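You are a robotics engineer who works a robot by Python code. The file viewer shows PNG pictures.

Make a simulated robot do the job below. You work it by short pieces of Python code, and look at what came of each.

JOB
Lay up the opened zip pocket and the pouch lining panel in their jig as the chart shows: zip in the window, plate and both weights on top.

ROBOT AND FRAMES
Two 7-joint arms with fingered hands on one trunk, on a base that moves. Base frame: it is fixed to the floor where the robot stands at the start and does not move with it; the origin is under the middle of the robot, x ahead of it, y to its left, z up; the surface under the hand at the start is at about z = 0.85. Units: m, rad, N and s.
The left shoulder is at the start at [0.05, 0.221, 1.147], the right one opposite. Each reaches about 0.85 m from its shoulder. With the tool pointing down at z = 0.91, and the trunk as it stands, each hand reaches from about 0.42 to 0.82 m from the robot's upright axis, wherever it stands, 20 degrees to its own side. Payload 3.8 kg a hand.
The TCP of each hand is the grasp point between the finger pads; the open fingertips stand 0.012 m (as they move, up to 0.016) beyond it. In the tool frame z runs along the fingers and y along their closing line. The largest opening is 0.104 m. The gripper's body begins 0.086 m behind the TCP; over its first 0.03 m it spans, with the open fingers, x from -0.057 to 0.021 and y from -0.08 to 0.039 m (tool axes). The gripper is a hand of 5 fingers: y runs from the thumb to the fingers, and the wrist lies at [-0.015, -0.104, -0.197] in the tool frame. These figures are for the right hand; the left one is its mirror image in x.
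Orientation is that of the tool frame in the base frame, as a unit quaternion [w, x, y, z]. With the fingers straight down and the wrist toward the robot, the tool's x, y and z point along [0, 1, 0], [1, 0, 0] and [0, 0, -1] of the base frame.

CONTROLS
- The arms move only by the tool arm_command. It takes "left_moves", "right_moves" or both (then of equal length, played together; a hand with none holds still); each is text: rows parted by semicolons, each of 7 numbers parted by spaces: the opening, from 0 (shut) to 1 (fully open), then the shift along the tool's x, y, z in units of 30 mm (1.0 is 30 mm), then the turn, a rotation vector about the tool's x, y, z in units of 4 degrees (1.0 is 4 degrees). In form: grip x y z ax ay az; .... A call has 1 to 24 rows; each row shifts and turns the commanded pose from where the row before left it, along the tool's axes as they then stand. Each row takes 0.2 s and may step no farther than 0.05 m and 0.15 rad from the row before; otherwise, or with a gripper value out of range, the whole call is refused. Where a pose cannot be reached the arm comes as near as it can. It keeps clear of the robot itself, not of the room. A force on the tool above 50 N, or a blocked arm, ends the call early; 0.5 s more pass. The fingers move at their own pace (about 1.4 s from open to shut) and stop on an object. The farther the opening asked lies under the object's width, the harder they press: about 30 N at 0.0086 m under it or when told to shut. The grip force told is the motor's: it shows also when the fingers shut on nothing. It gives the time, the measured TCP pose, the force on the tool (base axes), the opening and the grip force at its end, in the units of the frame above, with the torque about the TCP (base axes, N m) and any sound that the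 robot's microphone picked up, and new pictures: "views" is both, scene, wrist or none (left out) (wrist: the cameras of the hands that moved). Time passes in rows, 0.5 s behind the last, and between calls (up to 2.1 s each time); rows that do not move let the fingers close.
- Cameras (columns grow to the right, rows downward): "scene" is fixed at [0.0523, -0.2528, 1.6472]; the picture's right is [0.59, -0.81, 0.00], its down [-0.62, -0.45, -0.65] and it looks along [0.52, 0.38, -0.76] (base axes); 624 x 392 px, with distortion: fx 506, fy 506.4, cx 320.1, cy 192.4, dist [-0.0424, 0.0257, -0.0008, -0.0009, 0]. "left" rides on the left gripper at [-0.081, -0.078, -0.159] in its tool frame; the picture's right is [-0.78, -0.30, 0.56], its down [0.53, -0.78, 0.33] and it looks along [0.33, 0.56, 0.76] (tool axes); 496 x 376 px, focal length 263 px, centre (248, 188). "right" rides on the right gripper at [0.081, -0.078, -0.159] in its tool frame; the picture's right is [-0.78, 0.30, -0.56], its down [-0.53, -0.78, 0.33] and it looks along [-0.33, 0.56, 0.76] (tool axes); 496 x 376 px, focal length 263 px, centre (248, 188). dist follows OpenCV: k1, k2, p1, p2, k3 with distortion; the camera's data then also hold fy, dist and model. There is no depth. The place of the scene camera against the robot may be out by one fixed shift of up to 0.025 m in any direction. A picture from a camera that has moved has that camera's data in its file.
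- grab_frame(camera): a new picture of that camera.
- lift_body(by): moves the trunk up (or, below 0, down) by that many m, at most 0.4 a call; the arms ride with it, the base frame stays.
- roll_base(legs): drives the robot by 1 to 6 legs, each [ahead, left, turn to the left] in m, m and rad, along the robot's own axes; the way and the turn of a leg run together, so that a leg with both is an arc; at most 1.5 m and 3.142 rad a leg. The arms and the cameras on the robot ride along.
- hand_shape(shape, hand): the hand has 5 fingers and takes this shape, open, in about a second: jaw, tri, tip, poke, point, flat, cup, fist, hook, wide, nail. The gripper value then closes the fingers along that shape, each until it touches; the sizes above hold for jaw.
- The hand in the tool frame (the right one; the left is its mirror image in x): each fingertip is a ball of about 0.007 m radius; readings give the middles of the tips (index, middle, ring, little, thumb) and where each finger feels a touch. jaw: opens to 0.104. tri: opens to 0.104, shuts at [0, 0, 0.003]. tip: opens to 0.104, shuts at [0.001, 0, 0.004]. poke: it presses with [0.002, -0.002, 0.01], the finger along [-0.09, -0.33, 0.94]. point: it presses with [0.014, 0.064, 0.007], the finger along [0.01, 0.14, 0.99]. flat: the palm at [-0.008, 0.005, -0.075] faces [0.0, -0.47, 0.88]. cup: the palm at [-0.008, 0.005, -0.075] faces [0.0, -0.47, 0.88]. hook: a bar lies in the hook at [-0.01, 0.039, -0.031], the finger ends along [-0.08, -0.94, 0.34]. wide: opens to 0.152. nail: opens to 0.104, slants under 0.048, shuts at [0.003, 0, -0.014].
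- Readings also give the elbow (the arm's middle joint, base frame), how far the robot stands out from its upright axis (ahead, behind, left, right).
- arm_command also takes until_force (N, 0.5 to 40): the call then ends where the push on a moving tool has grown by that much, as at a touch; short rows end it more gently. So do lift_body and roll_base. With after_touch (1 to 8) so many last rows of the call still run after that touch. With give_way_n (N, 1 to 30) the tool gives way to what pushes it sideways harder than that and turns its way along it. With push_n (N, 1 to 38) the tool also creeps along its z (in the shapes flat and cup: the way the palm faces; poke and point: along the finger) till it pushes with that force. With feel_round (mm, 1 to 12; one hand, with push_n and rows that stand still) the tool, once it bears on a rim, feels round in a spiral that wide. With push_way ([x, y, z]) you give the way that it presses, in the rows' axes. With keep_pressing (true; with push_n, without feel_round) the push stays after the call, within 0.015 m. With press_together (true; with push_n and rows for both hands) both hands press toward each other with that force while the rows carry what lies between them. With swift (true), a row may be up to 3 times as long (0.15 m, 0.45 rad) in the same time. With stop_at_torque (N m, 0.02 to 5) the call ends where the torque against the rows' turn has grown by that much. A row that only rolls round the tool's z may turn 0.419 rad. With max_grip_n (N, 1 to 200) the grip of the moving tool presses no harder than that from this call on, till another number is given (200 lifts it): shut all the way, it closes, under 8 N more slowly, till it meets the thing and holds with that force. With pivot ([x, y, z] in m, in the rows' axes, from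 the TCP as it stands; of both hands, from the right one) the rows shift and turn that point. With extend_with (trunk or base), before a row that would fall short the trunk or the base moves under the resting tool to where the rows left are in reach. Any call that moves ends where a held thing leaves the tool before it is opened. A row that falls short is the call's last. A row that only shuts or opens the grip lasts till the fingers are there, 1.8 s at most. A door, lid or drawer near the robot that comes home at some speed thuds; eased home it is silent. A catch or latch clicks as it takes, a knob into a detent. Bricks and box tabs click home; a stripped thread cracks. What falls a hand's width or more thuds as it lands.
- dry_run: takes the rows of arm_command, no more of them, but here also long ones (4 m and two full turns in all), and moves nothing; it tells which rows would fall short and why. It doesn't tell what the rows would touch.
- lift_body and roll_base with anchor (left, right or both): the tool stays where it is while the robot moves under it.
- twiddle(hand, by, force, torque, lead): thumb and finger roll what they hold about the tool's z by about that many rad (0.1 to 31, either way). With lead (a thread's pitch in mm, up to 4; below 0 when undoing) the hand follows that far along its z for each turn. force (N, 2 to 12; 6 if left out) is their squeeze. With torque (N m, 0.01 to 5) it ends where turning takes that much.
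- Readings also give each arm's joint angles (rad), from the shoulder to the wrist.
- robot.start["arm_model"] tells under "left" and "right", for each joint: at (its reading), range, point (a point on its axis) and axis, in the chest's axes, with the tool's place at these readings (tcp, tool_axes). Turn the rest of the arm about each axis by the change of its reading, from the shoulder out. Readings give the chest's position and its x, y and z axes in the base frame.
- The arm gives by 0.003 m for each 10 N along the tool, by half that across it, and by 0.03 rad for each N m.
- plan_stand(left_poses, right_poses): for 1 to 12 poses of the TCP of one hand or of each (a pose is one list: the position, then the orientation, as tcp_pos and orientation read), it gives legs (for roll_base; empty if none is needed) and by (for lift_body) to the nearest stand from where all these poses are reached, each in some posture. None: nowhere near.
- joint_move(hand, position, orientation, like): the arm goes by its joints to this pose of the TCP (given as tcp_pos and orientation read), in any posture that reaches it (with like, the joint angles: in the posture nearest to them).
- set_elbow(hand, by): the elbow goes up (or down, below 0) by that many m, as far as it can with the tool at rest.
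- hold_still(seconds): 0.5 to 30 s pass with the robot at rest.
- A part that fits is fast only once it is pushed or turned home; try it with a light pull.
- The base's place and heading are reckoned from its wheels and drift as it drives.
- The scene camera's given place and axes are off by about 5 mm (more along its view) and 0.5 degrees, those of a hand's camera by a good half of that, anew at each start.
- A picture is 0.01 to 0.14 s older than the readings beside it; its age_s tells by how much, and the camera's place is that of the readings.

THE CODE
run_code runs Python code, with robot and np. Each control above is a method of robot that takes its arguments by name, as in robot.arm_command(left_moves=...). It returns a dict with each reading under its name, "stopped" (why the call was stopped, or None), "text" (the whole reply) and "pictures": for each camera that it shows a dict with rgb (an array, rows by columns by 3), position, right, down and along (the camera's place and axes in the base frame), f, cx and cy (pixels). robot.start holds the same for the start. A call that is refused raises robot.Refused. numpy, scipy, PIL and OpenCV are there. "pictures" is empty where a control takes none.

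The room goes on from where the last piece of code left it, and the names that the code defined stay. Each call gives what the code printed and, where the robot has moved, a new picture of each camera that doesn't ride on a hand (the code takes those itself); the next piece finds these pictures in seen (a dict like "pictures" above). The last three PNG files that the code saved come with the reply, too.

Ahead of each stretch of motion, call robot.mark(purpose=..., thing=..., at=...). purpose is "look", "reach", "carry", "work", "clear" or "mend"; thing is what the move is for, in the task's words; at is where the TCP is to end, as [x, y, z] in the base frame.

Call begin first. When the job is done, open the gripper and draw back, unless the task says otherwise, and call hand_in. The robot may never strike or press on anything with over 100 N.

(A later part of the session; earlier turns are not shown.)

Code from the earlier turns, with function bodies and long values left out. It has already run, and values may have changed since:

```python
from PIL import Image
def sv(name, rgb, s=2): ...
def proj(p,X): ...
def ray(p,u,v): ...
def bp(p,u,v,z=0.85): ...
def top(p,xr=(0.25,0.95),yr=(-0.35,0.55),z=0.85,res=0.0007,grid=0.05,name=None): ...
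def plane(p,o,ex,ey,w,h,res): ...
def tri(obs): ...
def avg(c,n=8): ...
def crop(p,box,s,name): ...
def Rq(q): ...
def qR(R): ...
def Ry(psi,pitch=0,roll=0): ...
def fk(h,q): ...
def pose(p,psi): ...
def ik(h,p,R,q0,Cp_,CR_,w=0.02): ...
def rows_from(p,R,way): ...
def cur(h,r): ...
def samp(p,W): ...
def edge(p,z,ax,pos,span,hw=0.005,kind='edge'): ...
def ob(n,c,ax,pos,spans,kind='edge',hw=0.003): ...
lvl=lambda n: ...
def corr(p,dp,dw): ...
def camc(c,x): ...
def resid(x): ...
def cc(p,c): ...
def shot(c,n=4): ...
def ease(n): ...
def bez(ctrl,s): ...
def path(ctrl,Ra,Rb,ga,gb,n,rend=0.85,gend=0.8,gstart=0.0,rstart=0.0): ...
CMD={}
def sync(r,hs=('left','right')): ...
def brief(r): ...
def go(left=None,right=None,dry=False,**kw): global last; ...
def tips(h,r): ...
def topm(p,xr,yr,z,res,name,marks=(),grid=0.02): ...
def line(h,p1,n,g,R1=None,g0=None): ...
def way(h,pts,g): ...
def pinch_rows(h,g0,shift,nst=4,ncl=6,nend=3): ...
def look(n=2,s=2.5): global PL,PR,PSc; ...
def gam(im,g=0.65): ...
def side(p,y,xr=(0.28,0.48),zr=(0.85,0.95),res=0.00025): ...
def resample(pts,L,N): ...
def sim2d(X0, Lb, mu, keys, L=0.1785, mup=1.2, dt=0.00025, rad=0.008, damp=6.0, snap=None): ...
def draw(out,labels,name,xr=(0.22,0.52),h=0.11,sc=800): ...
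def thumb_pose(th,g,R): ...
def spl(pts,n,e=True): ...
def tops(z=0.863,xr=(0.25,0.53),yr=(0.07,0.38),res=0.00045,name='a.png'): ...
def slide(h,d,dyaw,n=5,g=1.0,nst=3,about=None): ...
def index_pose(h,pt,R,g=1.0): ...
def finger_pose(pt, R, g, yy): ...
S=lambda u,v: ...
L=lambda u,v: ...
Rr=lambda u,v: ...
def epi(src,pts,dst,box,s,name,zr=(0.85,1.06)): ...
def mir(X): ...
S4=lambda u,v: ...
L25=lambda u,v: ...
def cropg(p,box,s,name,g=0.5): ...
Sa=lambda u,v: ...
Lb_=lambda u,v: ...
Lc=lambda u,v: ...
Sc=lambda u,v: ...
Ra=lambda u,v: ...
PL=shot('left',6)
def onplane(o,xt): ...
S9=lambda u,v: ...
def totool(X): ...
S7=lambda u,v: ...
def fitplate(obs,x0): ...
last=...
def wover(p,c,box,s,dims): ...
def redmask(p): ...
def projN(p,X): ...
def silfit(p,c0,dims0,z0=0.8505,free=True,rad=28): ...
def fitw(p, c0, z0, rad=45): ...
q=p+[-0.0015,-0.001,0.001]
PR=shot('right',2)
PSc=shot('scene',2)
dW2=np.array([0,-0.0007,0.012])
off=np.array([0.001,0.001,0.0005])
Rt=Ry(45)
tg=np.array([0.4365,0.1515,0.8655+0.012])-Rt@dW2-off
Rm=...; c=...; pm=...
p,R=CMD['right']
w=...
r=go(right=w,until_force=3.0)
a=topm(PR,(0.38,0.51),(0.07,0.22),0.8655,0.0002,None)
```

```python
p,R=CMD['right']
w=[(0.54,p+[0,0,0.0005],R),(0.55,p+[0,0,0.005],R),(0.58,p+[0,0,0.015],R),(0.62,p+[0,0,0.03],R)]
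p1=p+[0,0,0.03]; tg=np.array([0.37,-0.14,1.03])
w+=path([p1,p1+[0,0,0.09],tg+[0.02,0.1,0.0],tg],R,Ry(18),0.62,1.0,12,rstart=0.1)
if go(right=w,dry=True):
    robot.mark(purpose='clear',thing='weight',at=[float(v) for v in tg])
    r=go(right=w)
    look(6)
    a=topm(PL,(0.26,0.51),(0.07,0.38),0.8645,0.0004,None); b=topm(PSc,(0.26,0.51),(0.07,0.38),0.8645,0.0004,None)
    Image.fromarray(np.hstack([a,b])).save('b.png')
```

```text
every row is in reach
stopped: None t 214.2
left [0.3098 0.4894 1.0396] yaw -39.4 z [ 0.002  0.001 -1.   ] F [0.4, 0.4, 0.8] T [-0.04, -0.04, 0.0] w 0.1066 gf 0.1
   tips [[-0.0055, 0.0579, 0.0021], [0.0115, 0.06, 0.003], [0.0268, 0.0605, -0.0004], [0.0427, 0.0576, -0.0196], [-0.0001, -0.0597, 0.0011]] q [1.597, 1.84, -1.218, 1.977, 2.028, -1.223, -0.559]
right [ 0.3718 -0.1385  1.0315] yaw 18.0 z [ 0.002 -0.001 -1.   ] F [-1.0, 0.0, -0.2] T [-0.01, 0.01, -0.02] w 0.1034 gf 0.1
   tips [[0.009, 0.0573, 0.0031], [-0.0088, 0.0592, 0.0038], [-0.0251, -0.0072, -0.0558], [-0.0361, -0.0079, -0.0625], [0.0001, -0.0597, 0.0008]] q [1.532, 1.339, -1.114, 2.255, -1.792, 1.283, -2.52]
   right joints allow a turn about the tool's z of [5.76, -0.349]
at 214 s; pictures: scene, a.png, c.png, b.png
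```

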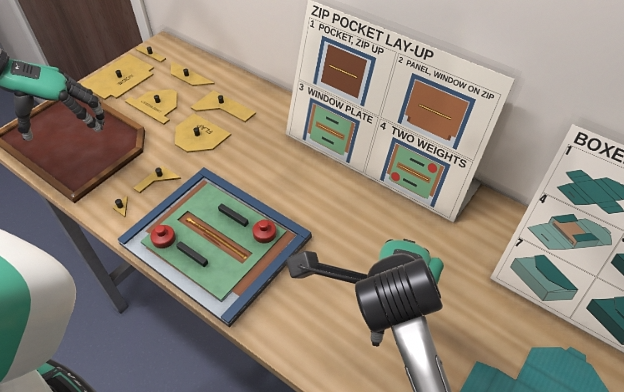

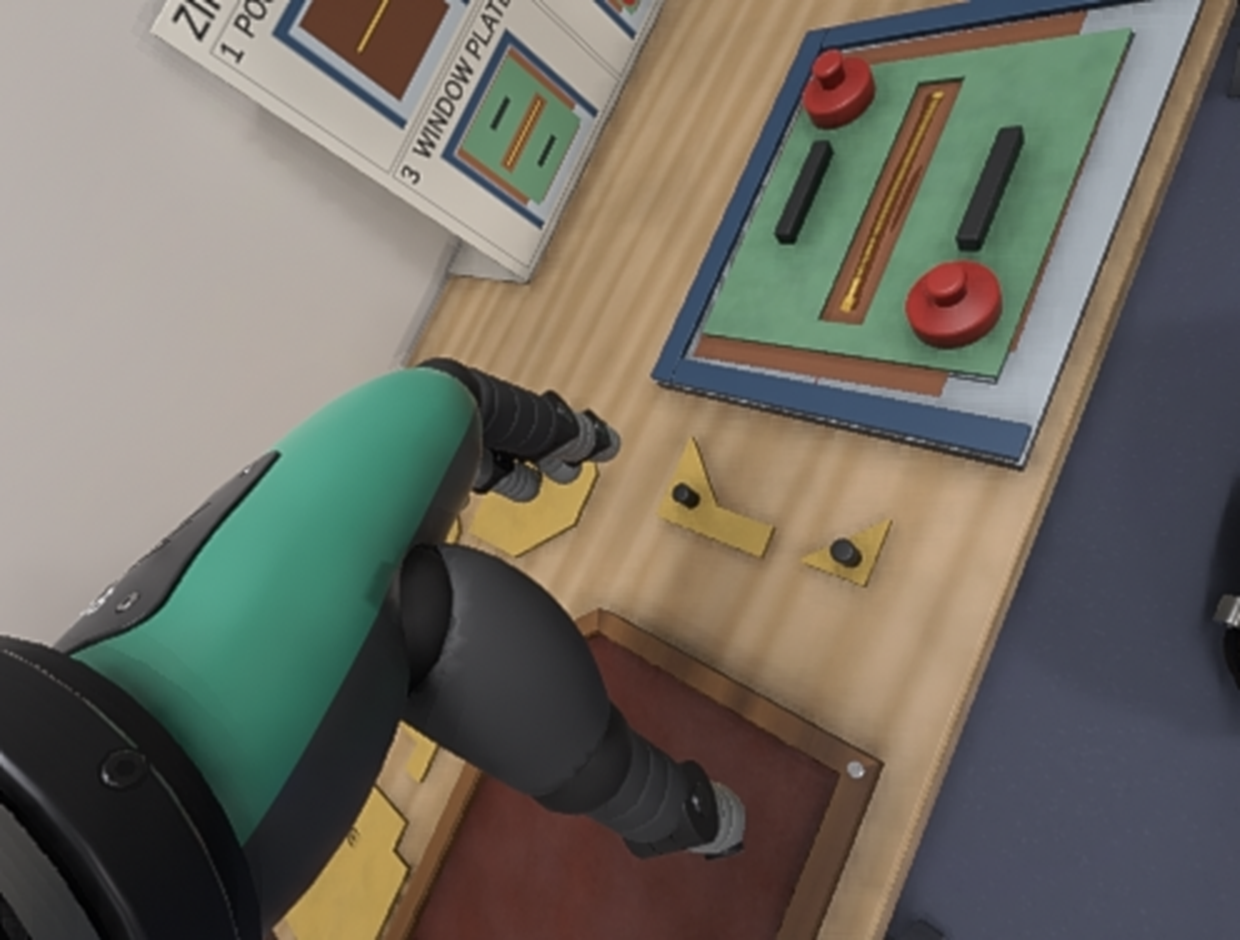

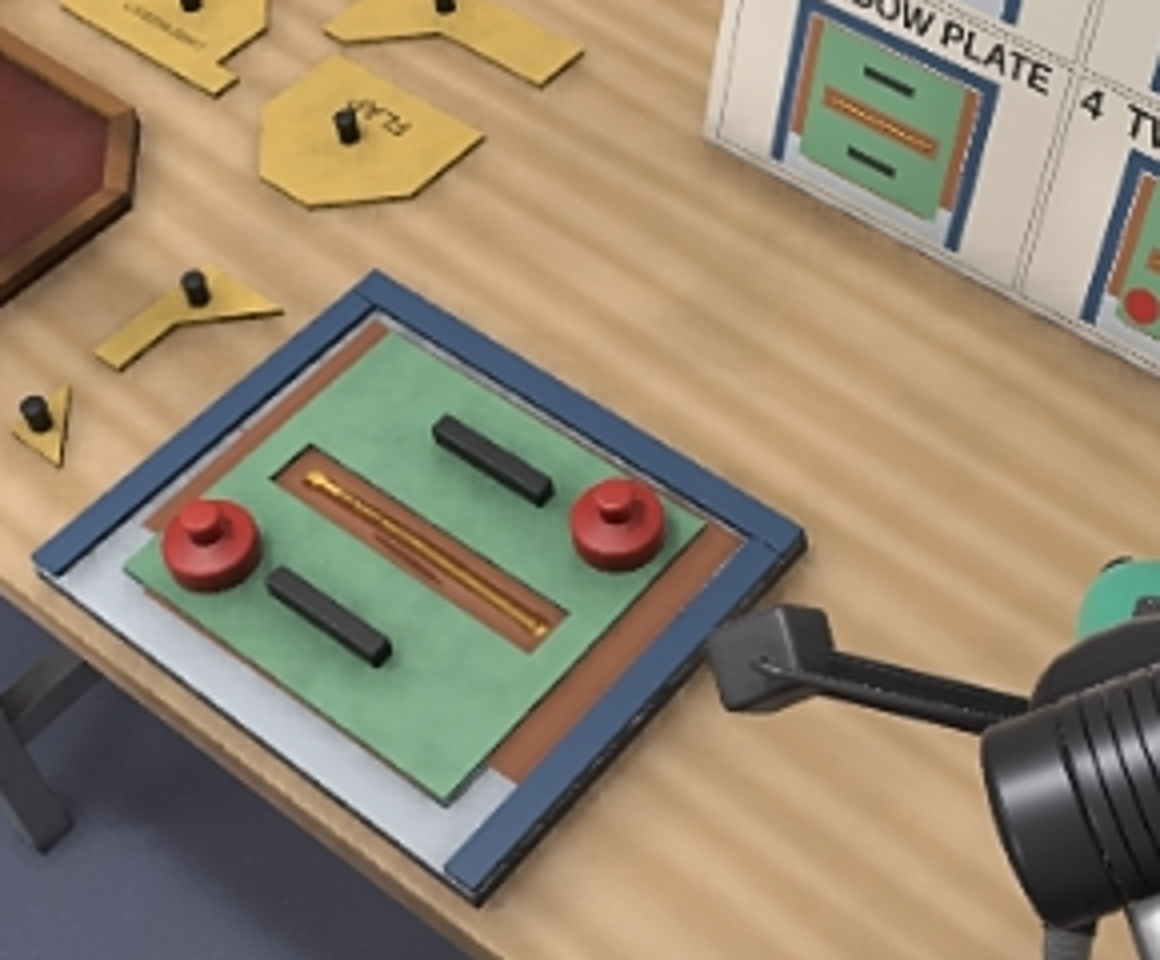

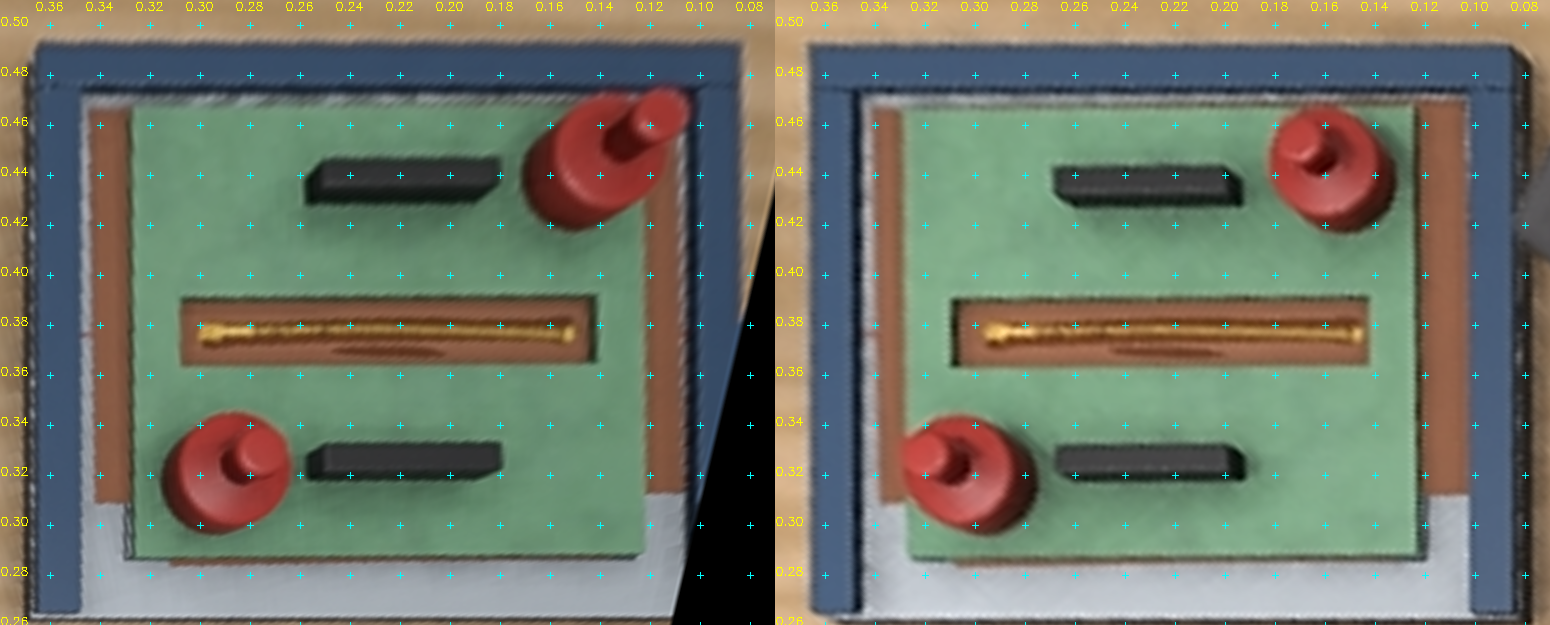

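```python
prevS,prevL=PSc,PL
PSc=shot('scene',10); PL=shot('left',8)
for nm,pp in (('before',prevS),('now',PSc)):
    print(nm,'plate right',edge(pp,0.8655,'y',0.122,(0.32,0.40),0.005),'left',edge(pp,0.8655,'y',0.326,(0.38,0.44),0.005),'near',edge(pp,0.8655,'x',0.288,(0.14,0.25),0.004))
print('L plate right',edge(PL,0.8655,'y',0.122,(0.32,0.40),0.005),'left',edge(PL,0.8655,'y',0.326,(0.38,0.44),0.005))
a=topm(PSc,(0.355,0.40),(0.13,0.32),0.8635,0.00013,None); b=topm(PL,(0.355,0.40),(0.13,0.32),0.8635,0.00013,None)
Image.fromarray(np.vstack([a,b])).save('a.png')
s0=robot.start['pictures']['scene']['rgb']
Image.fromarray(np.vstack([s0,PSc['rgb']])).resize((624*2,392*4),Image.BICUBIC).save('b.png')
cropg(PL,(260,0,480,190),6,'c.png',0.8)
```

```text
before plate right 0.12370000000000002 left 0.32780000000000004 near 0.2847
now plate right 0.12370000000000002 left 0.32780000000000004 near 0.2847
L plate right 0.12310000000000001 left 0.32730000000000004
at 214 s; pictures: a.png, b.png, c.png
```

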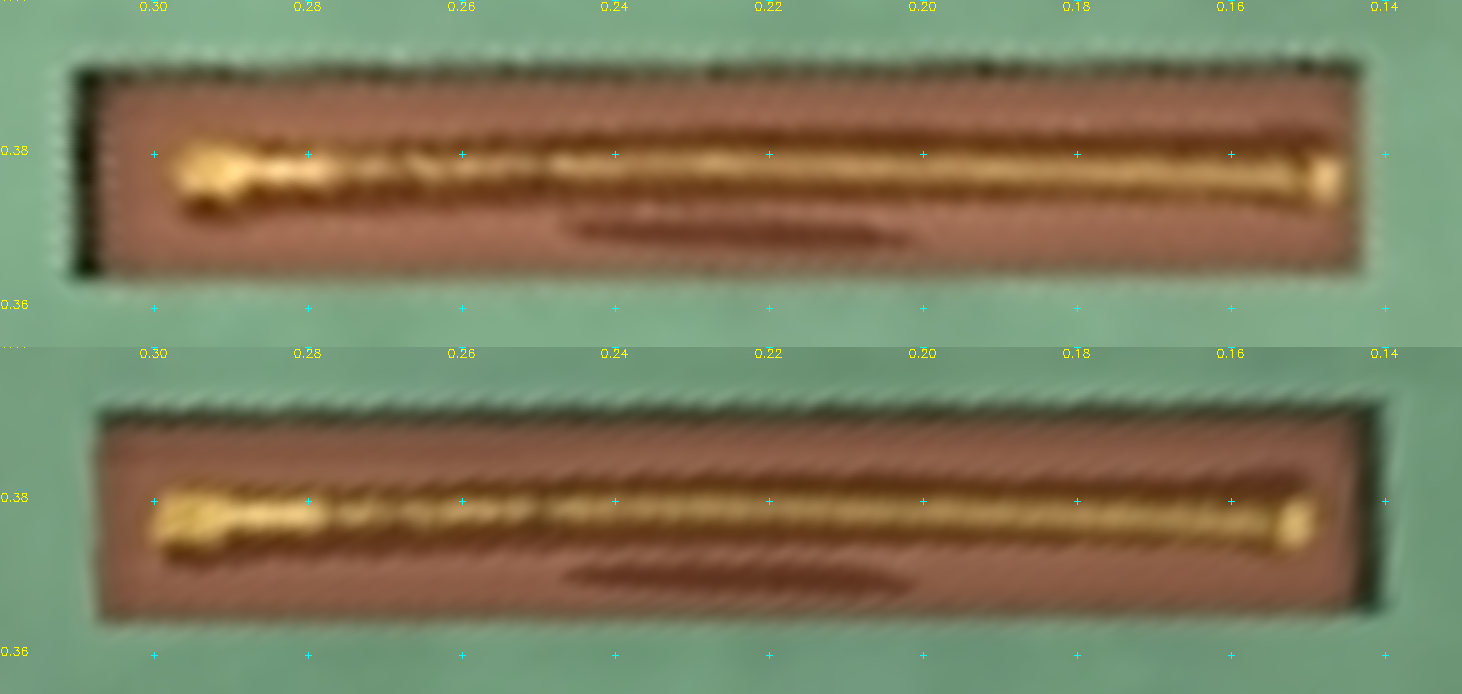

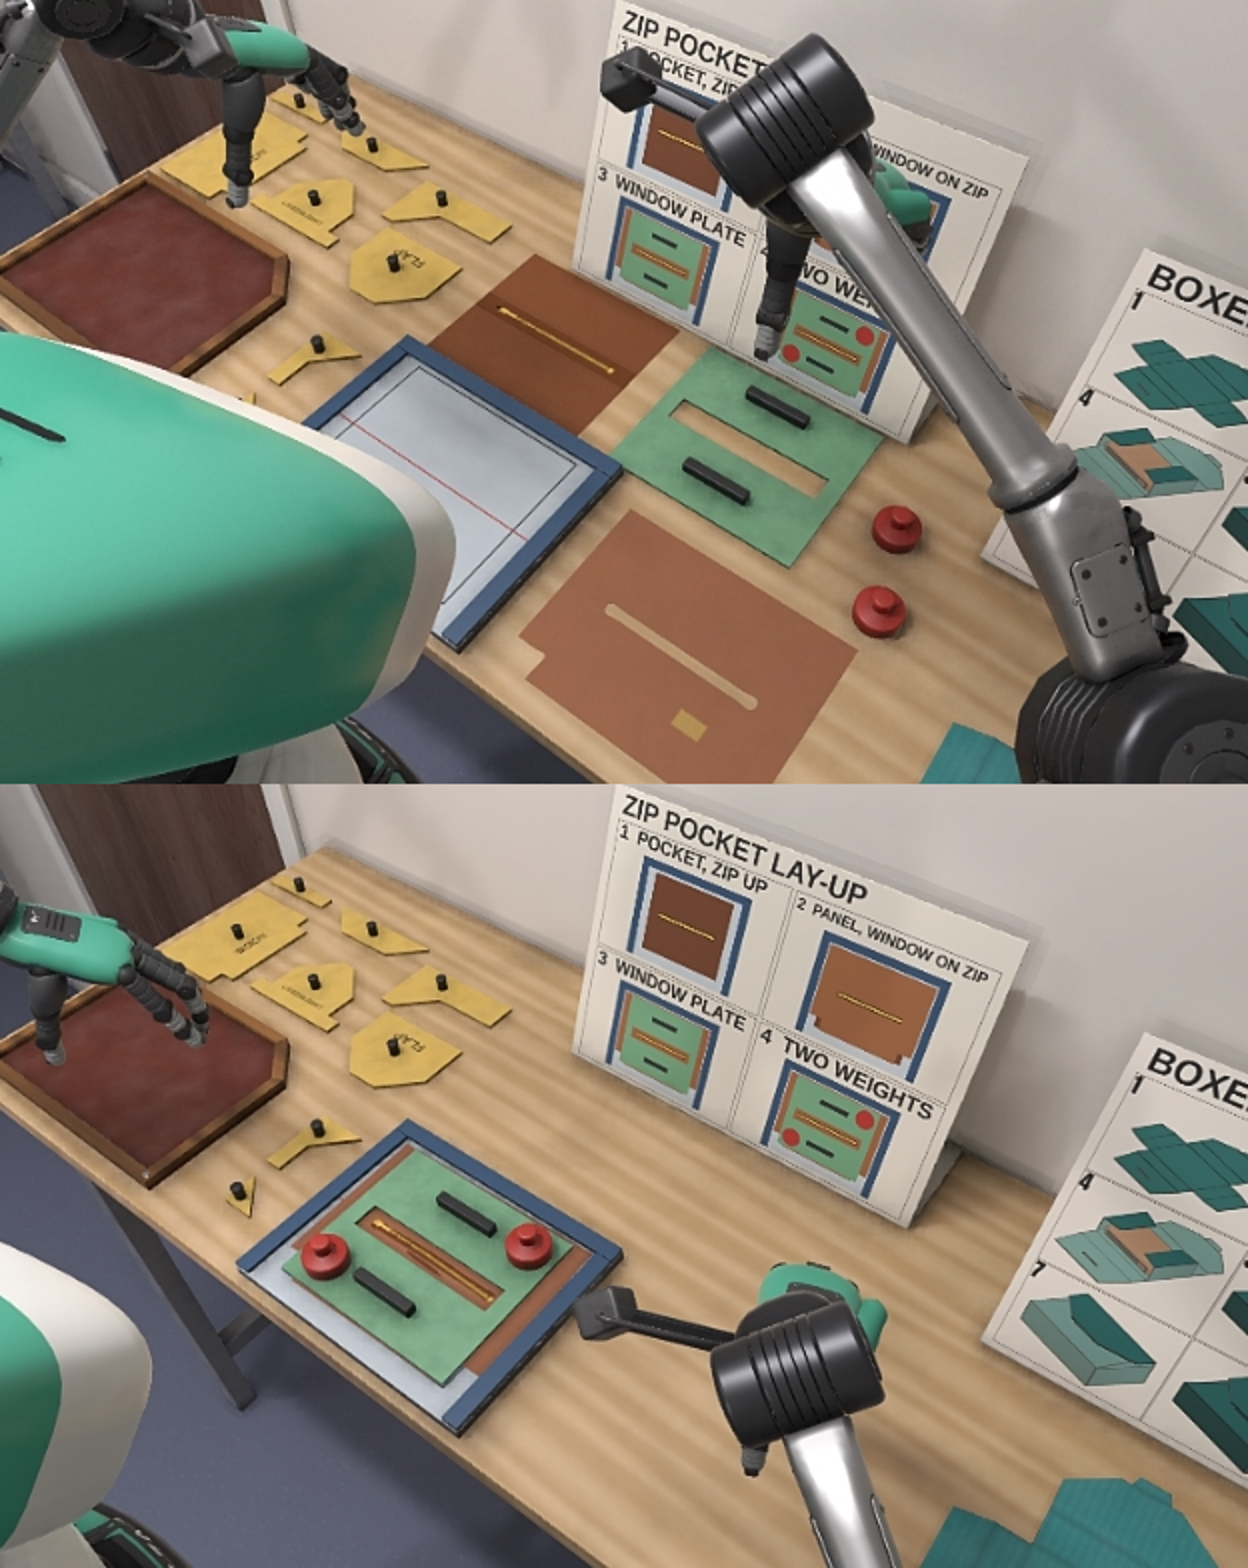

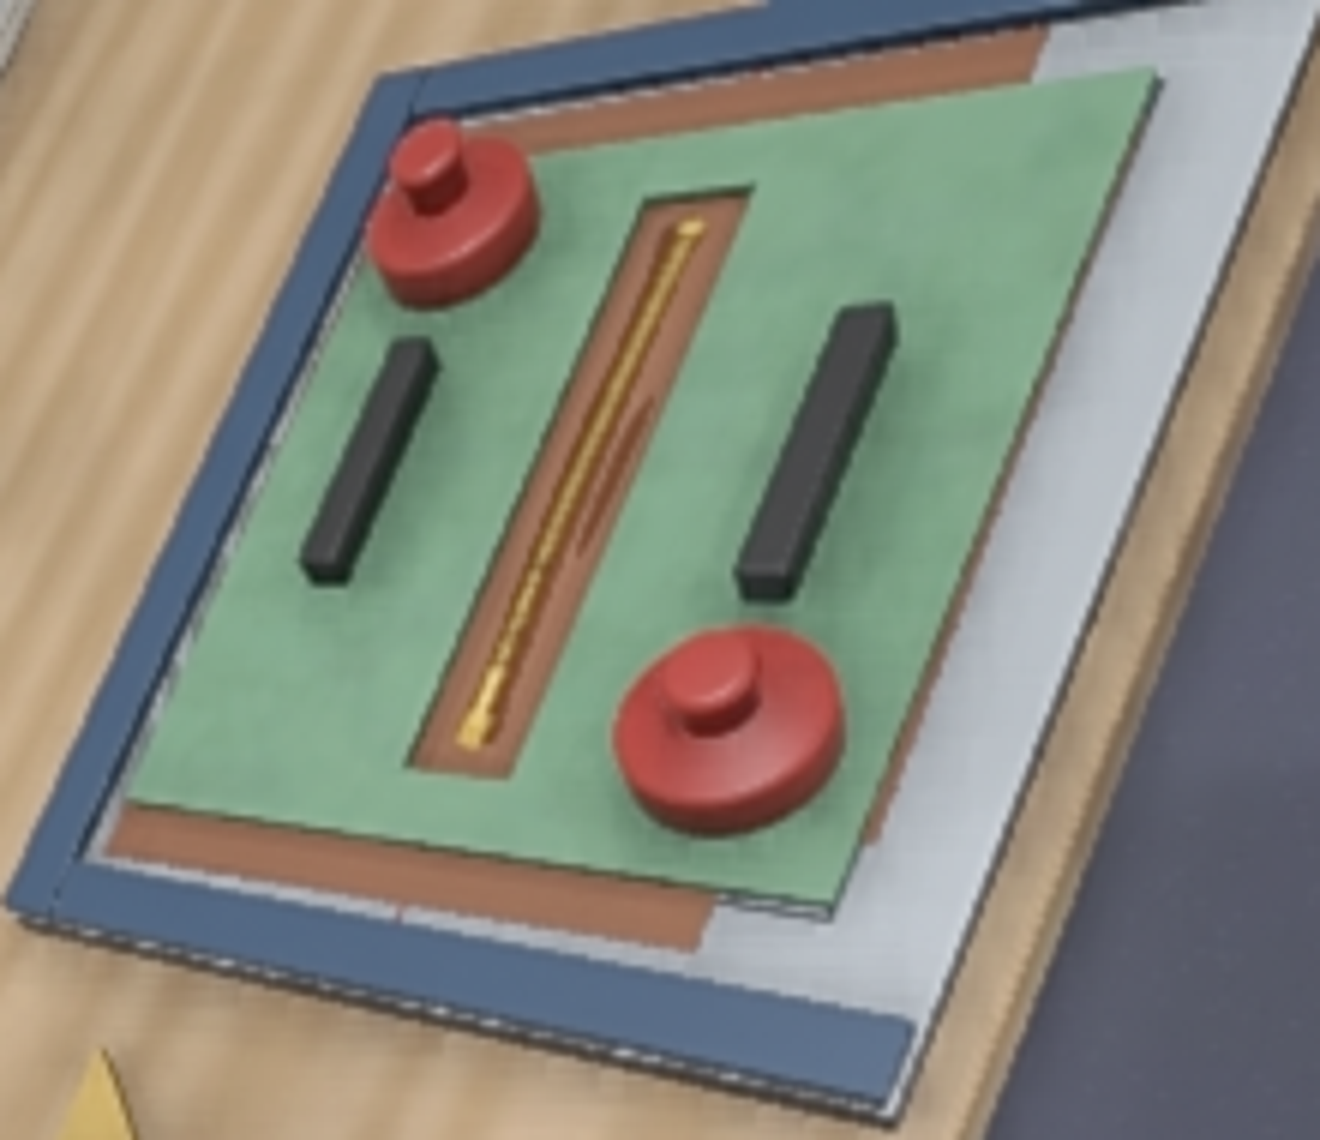

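Request:
hand_in()

```text
Handed in.
```

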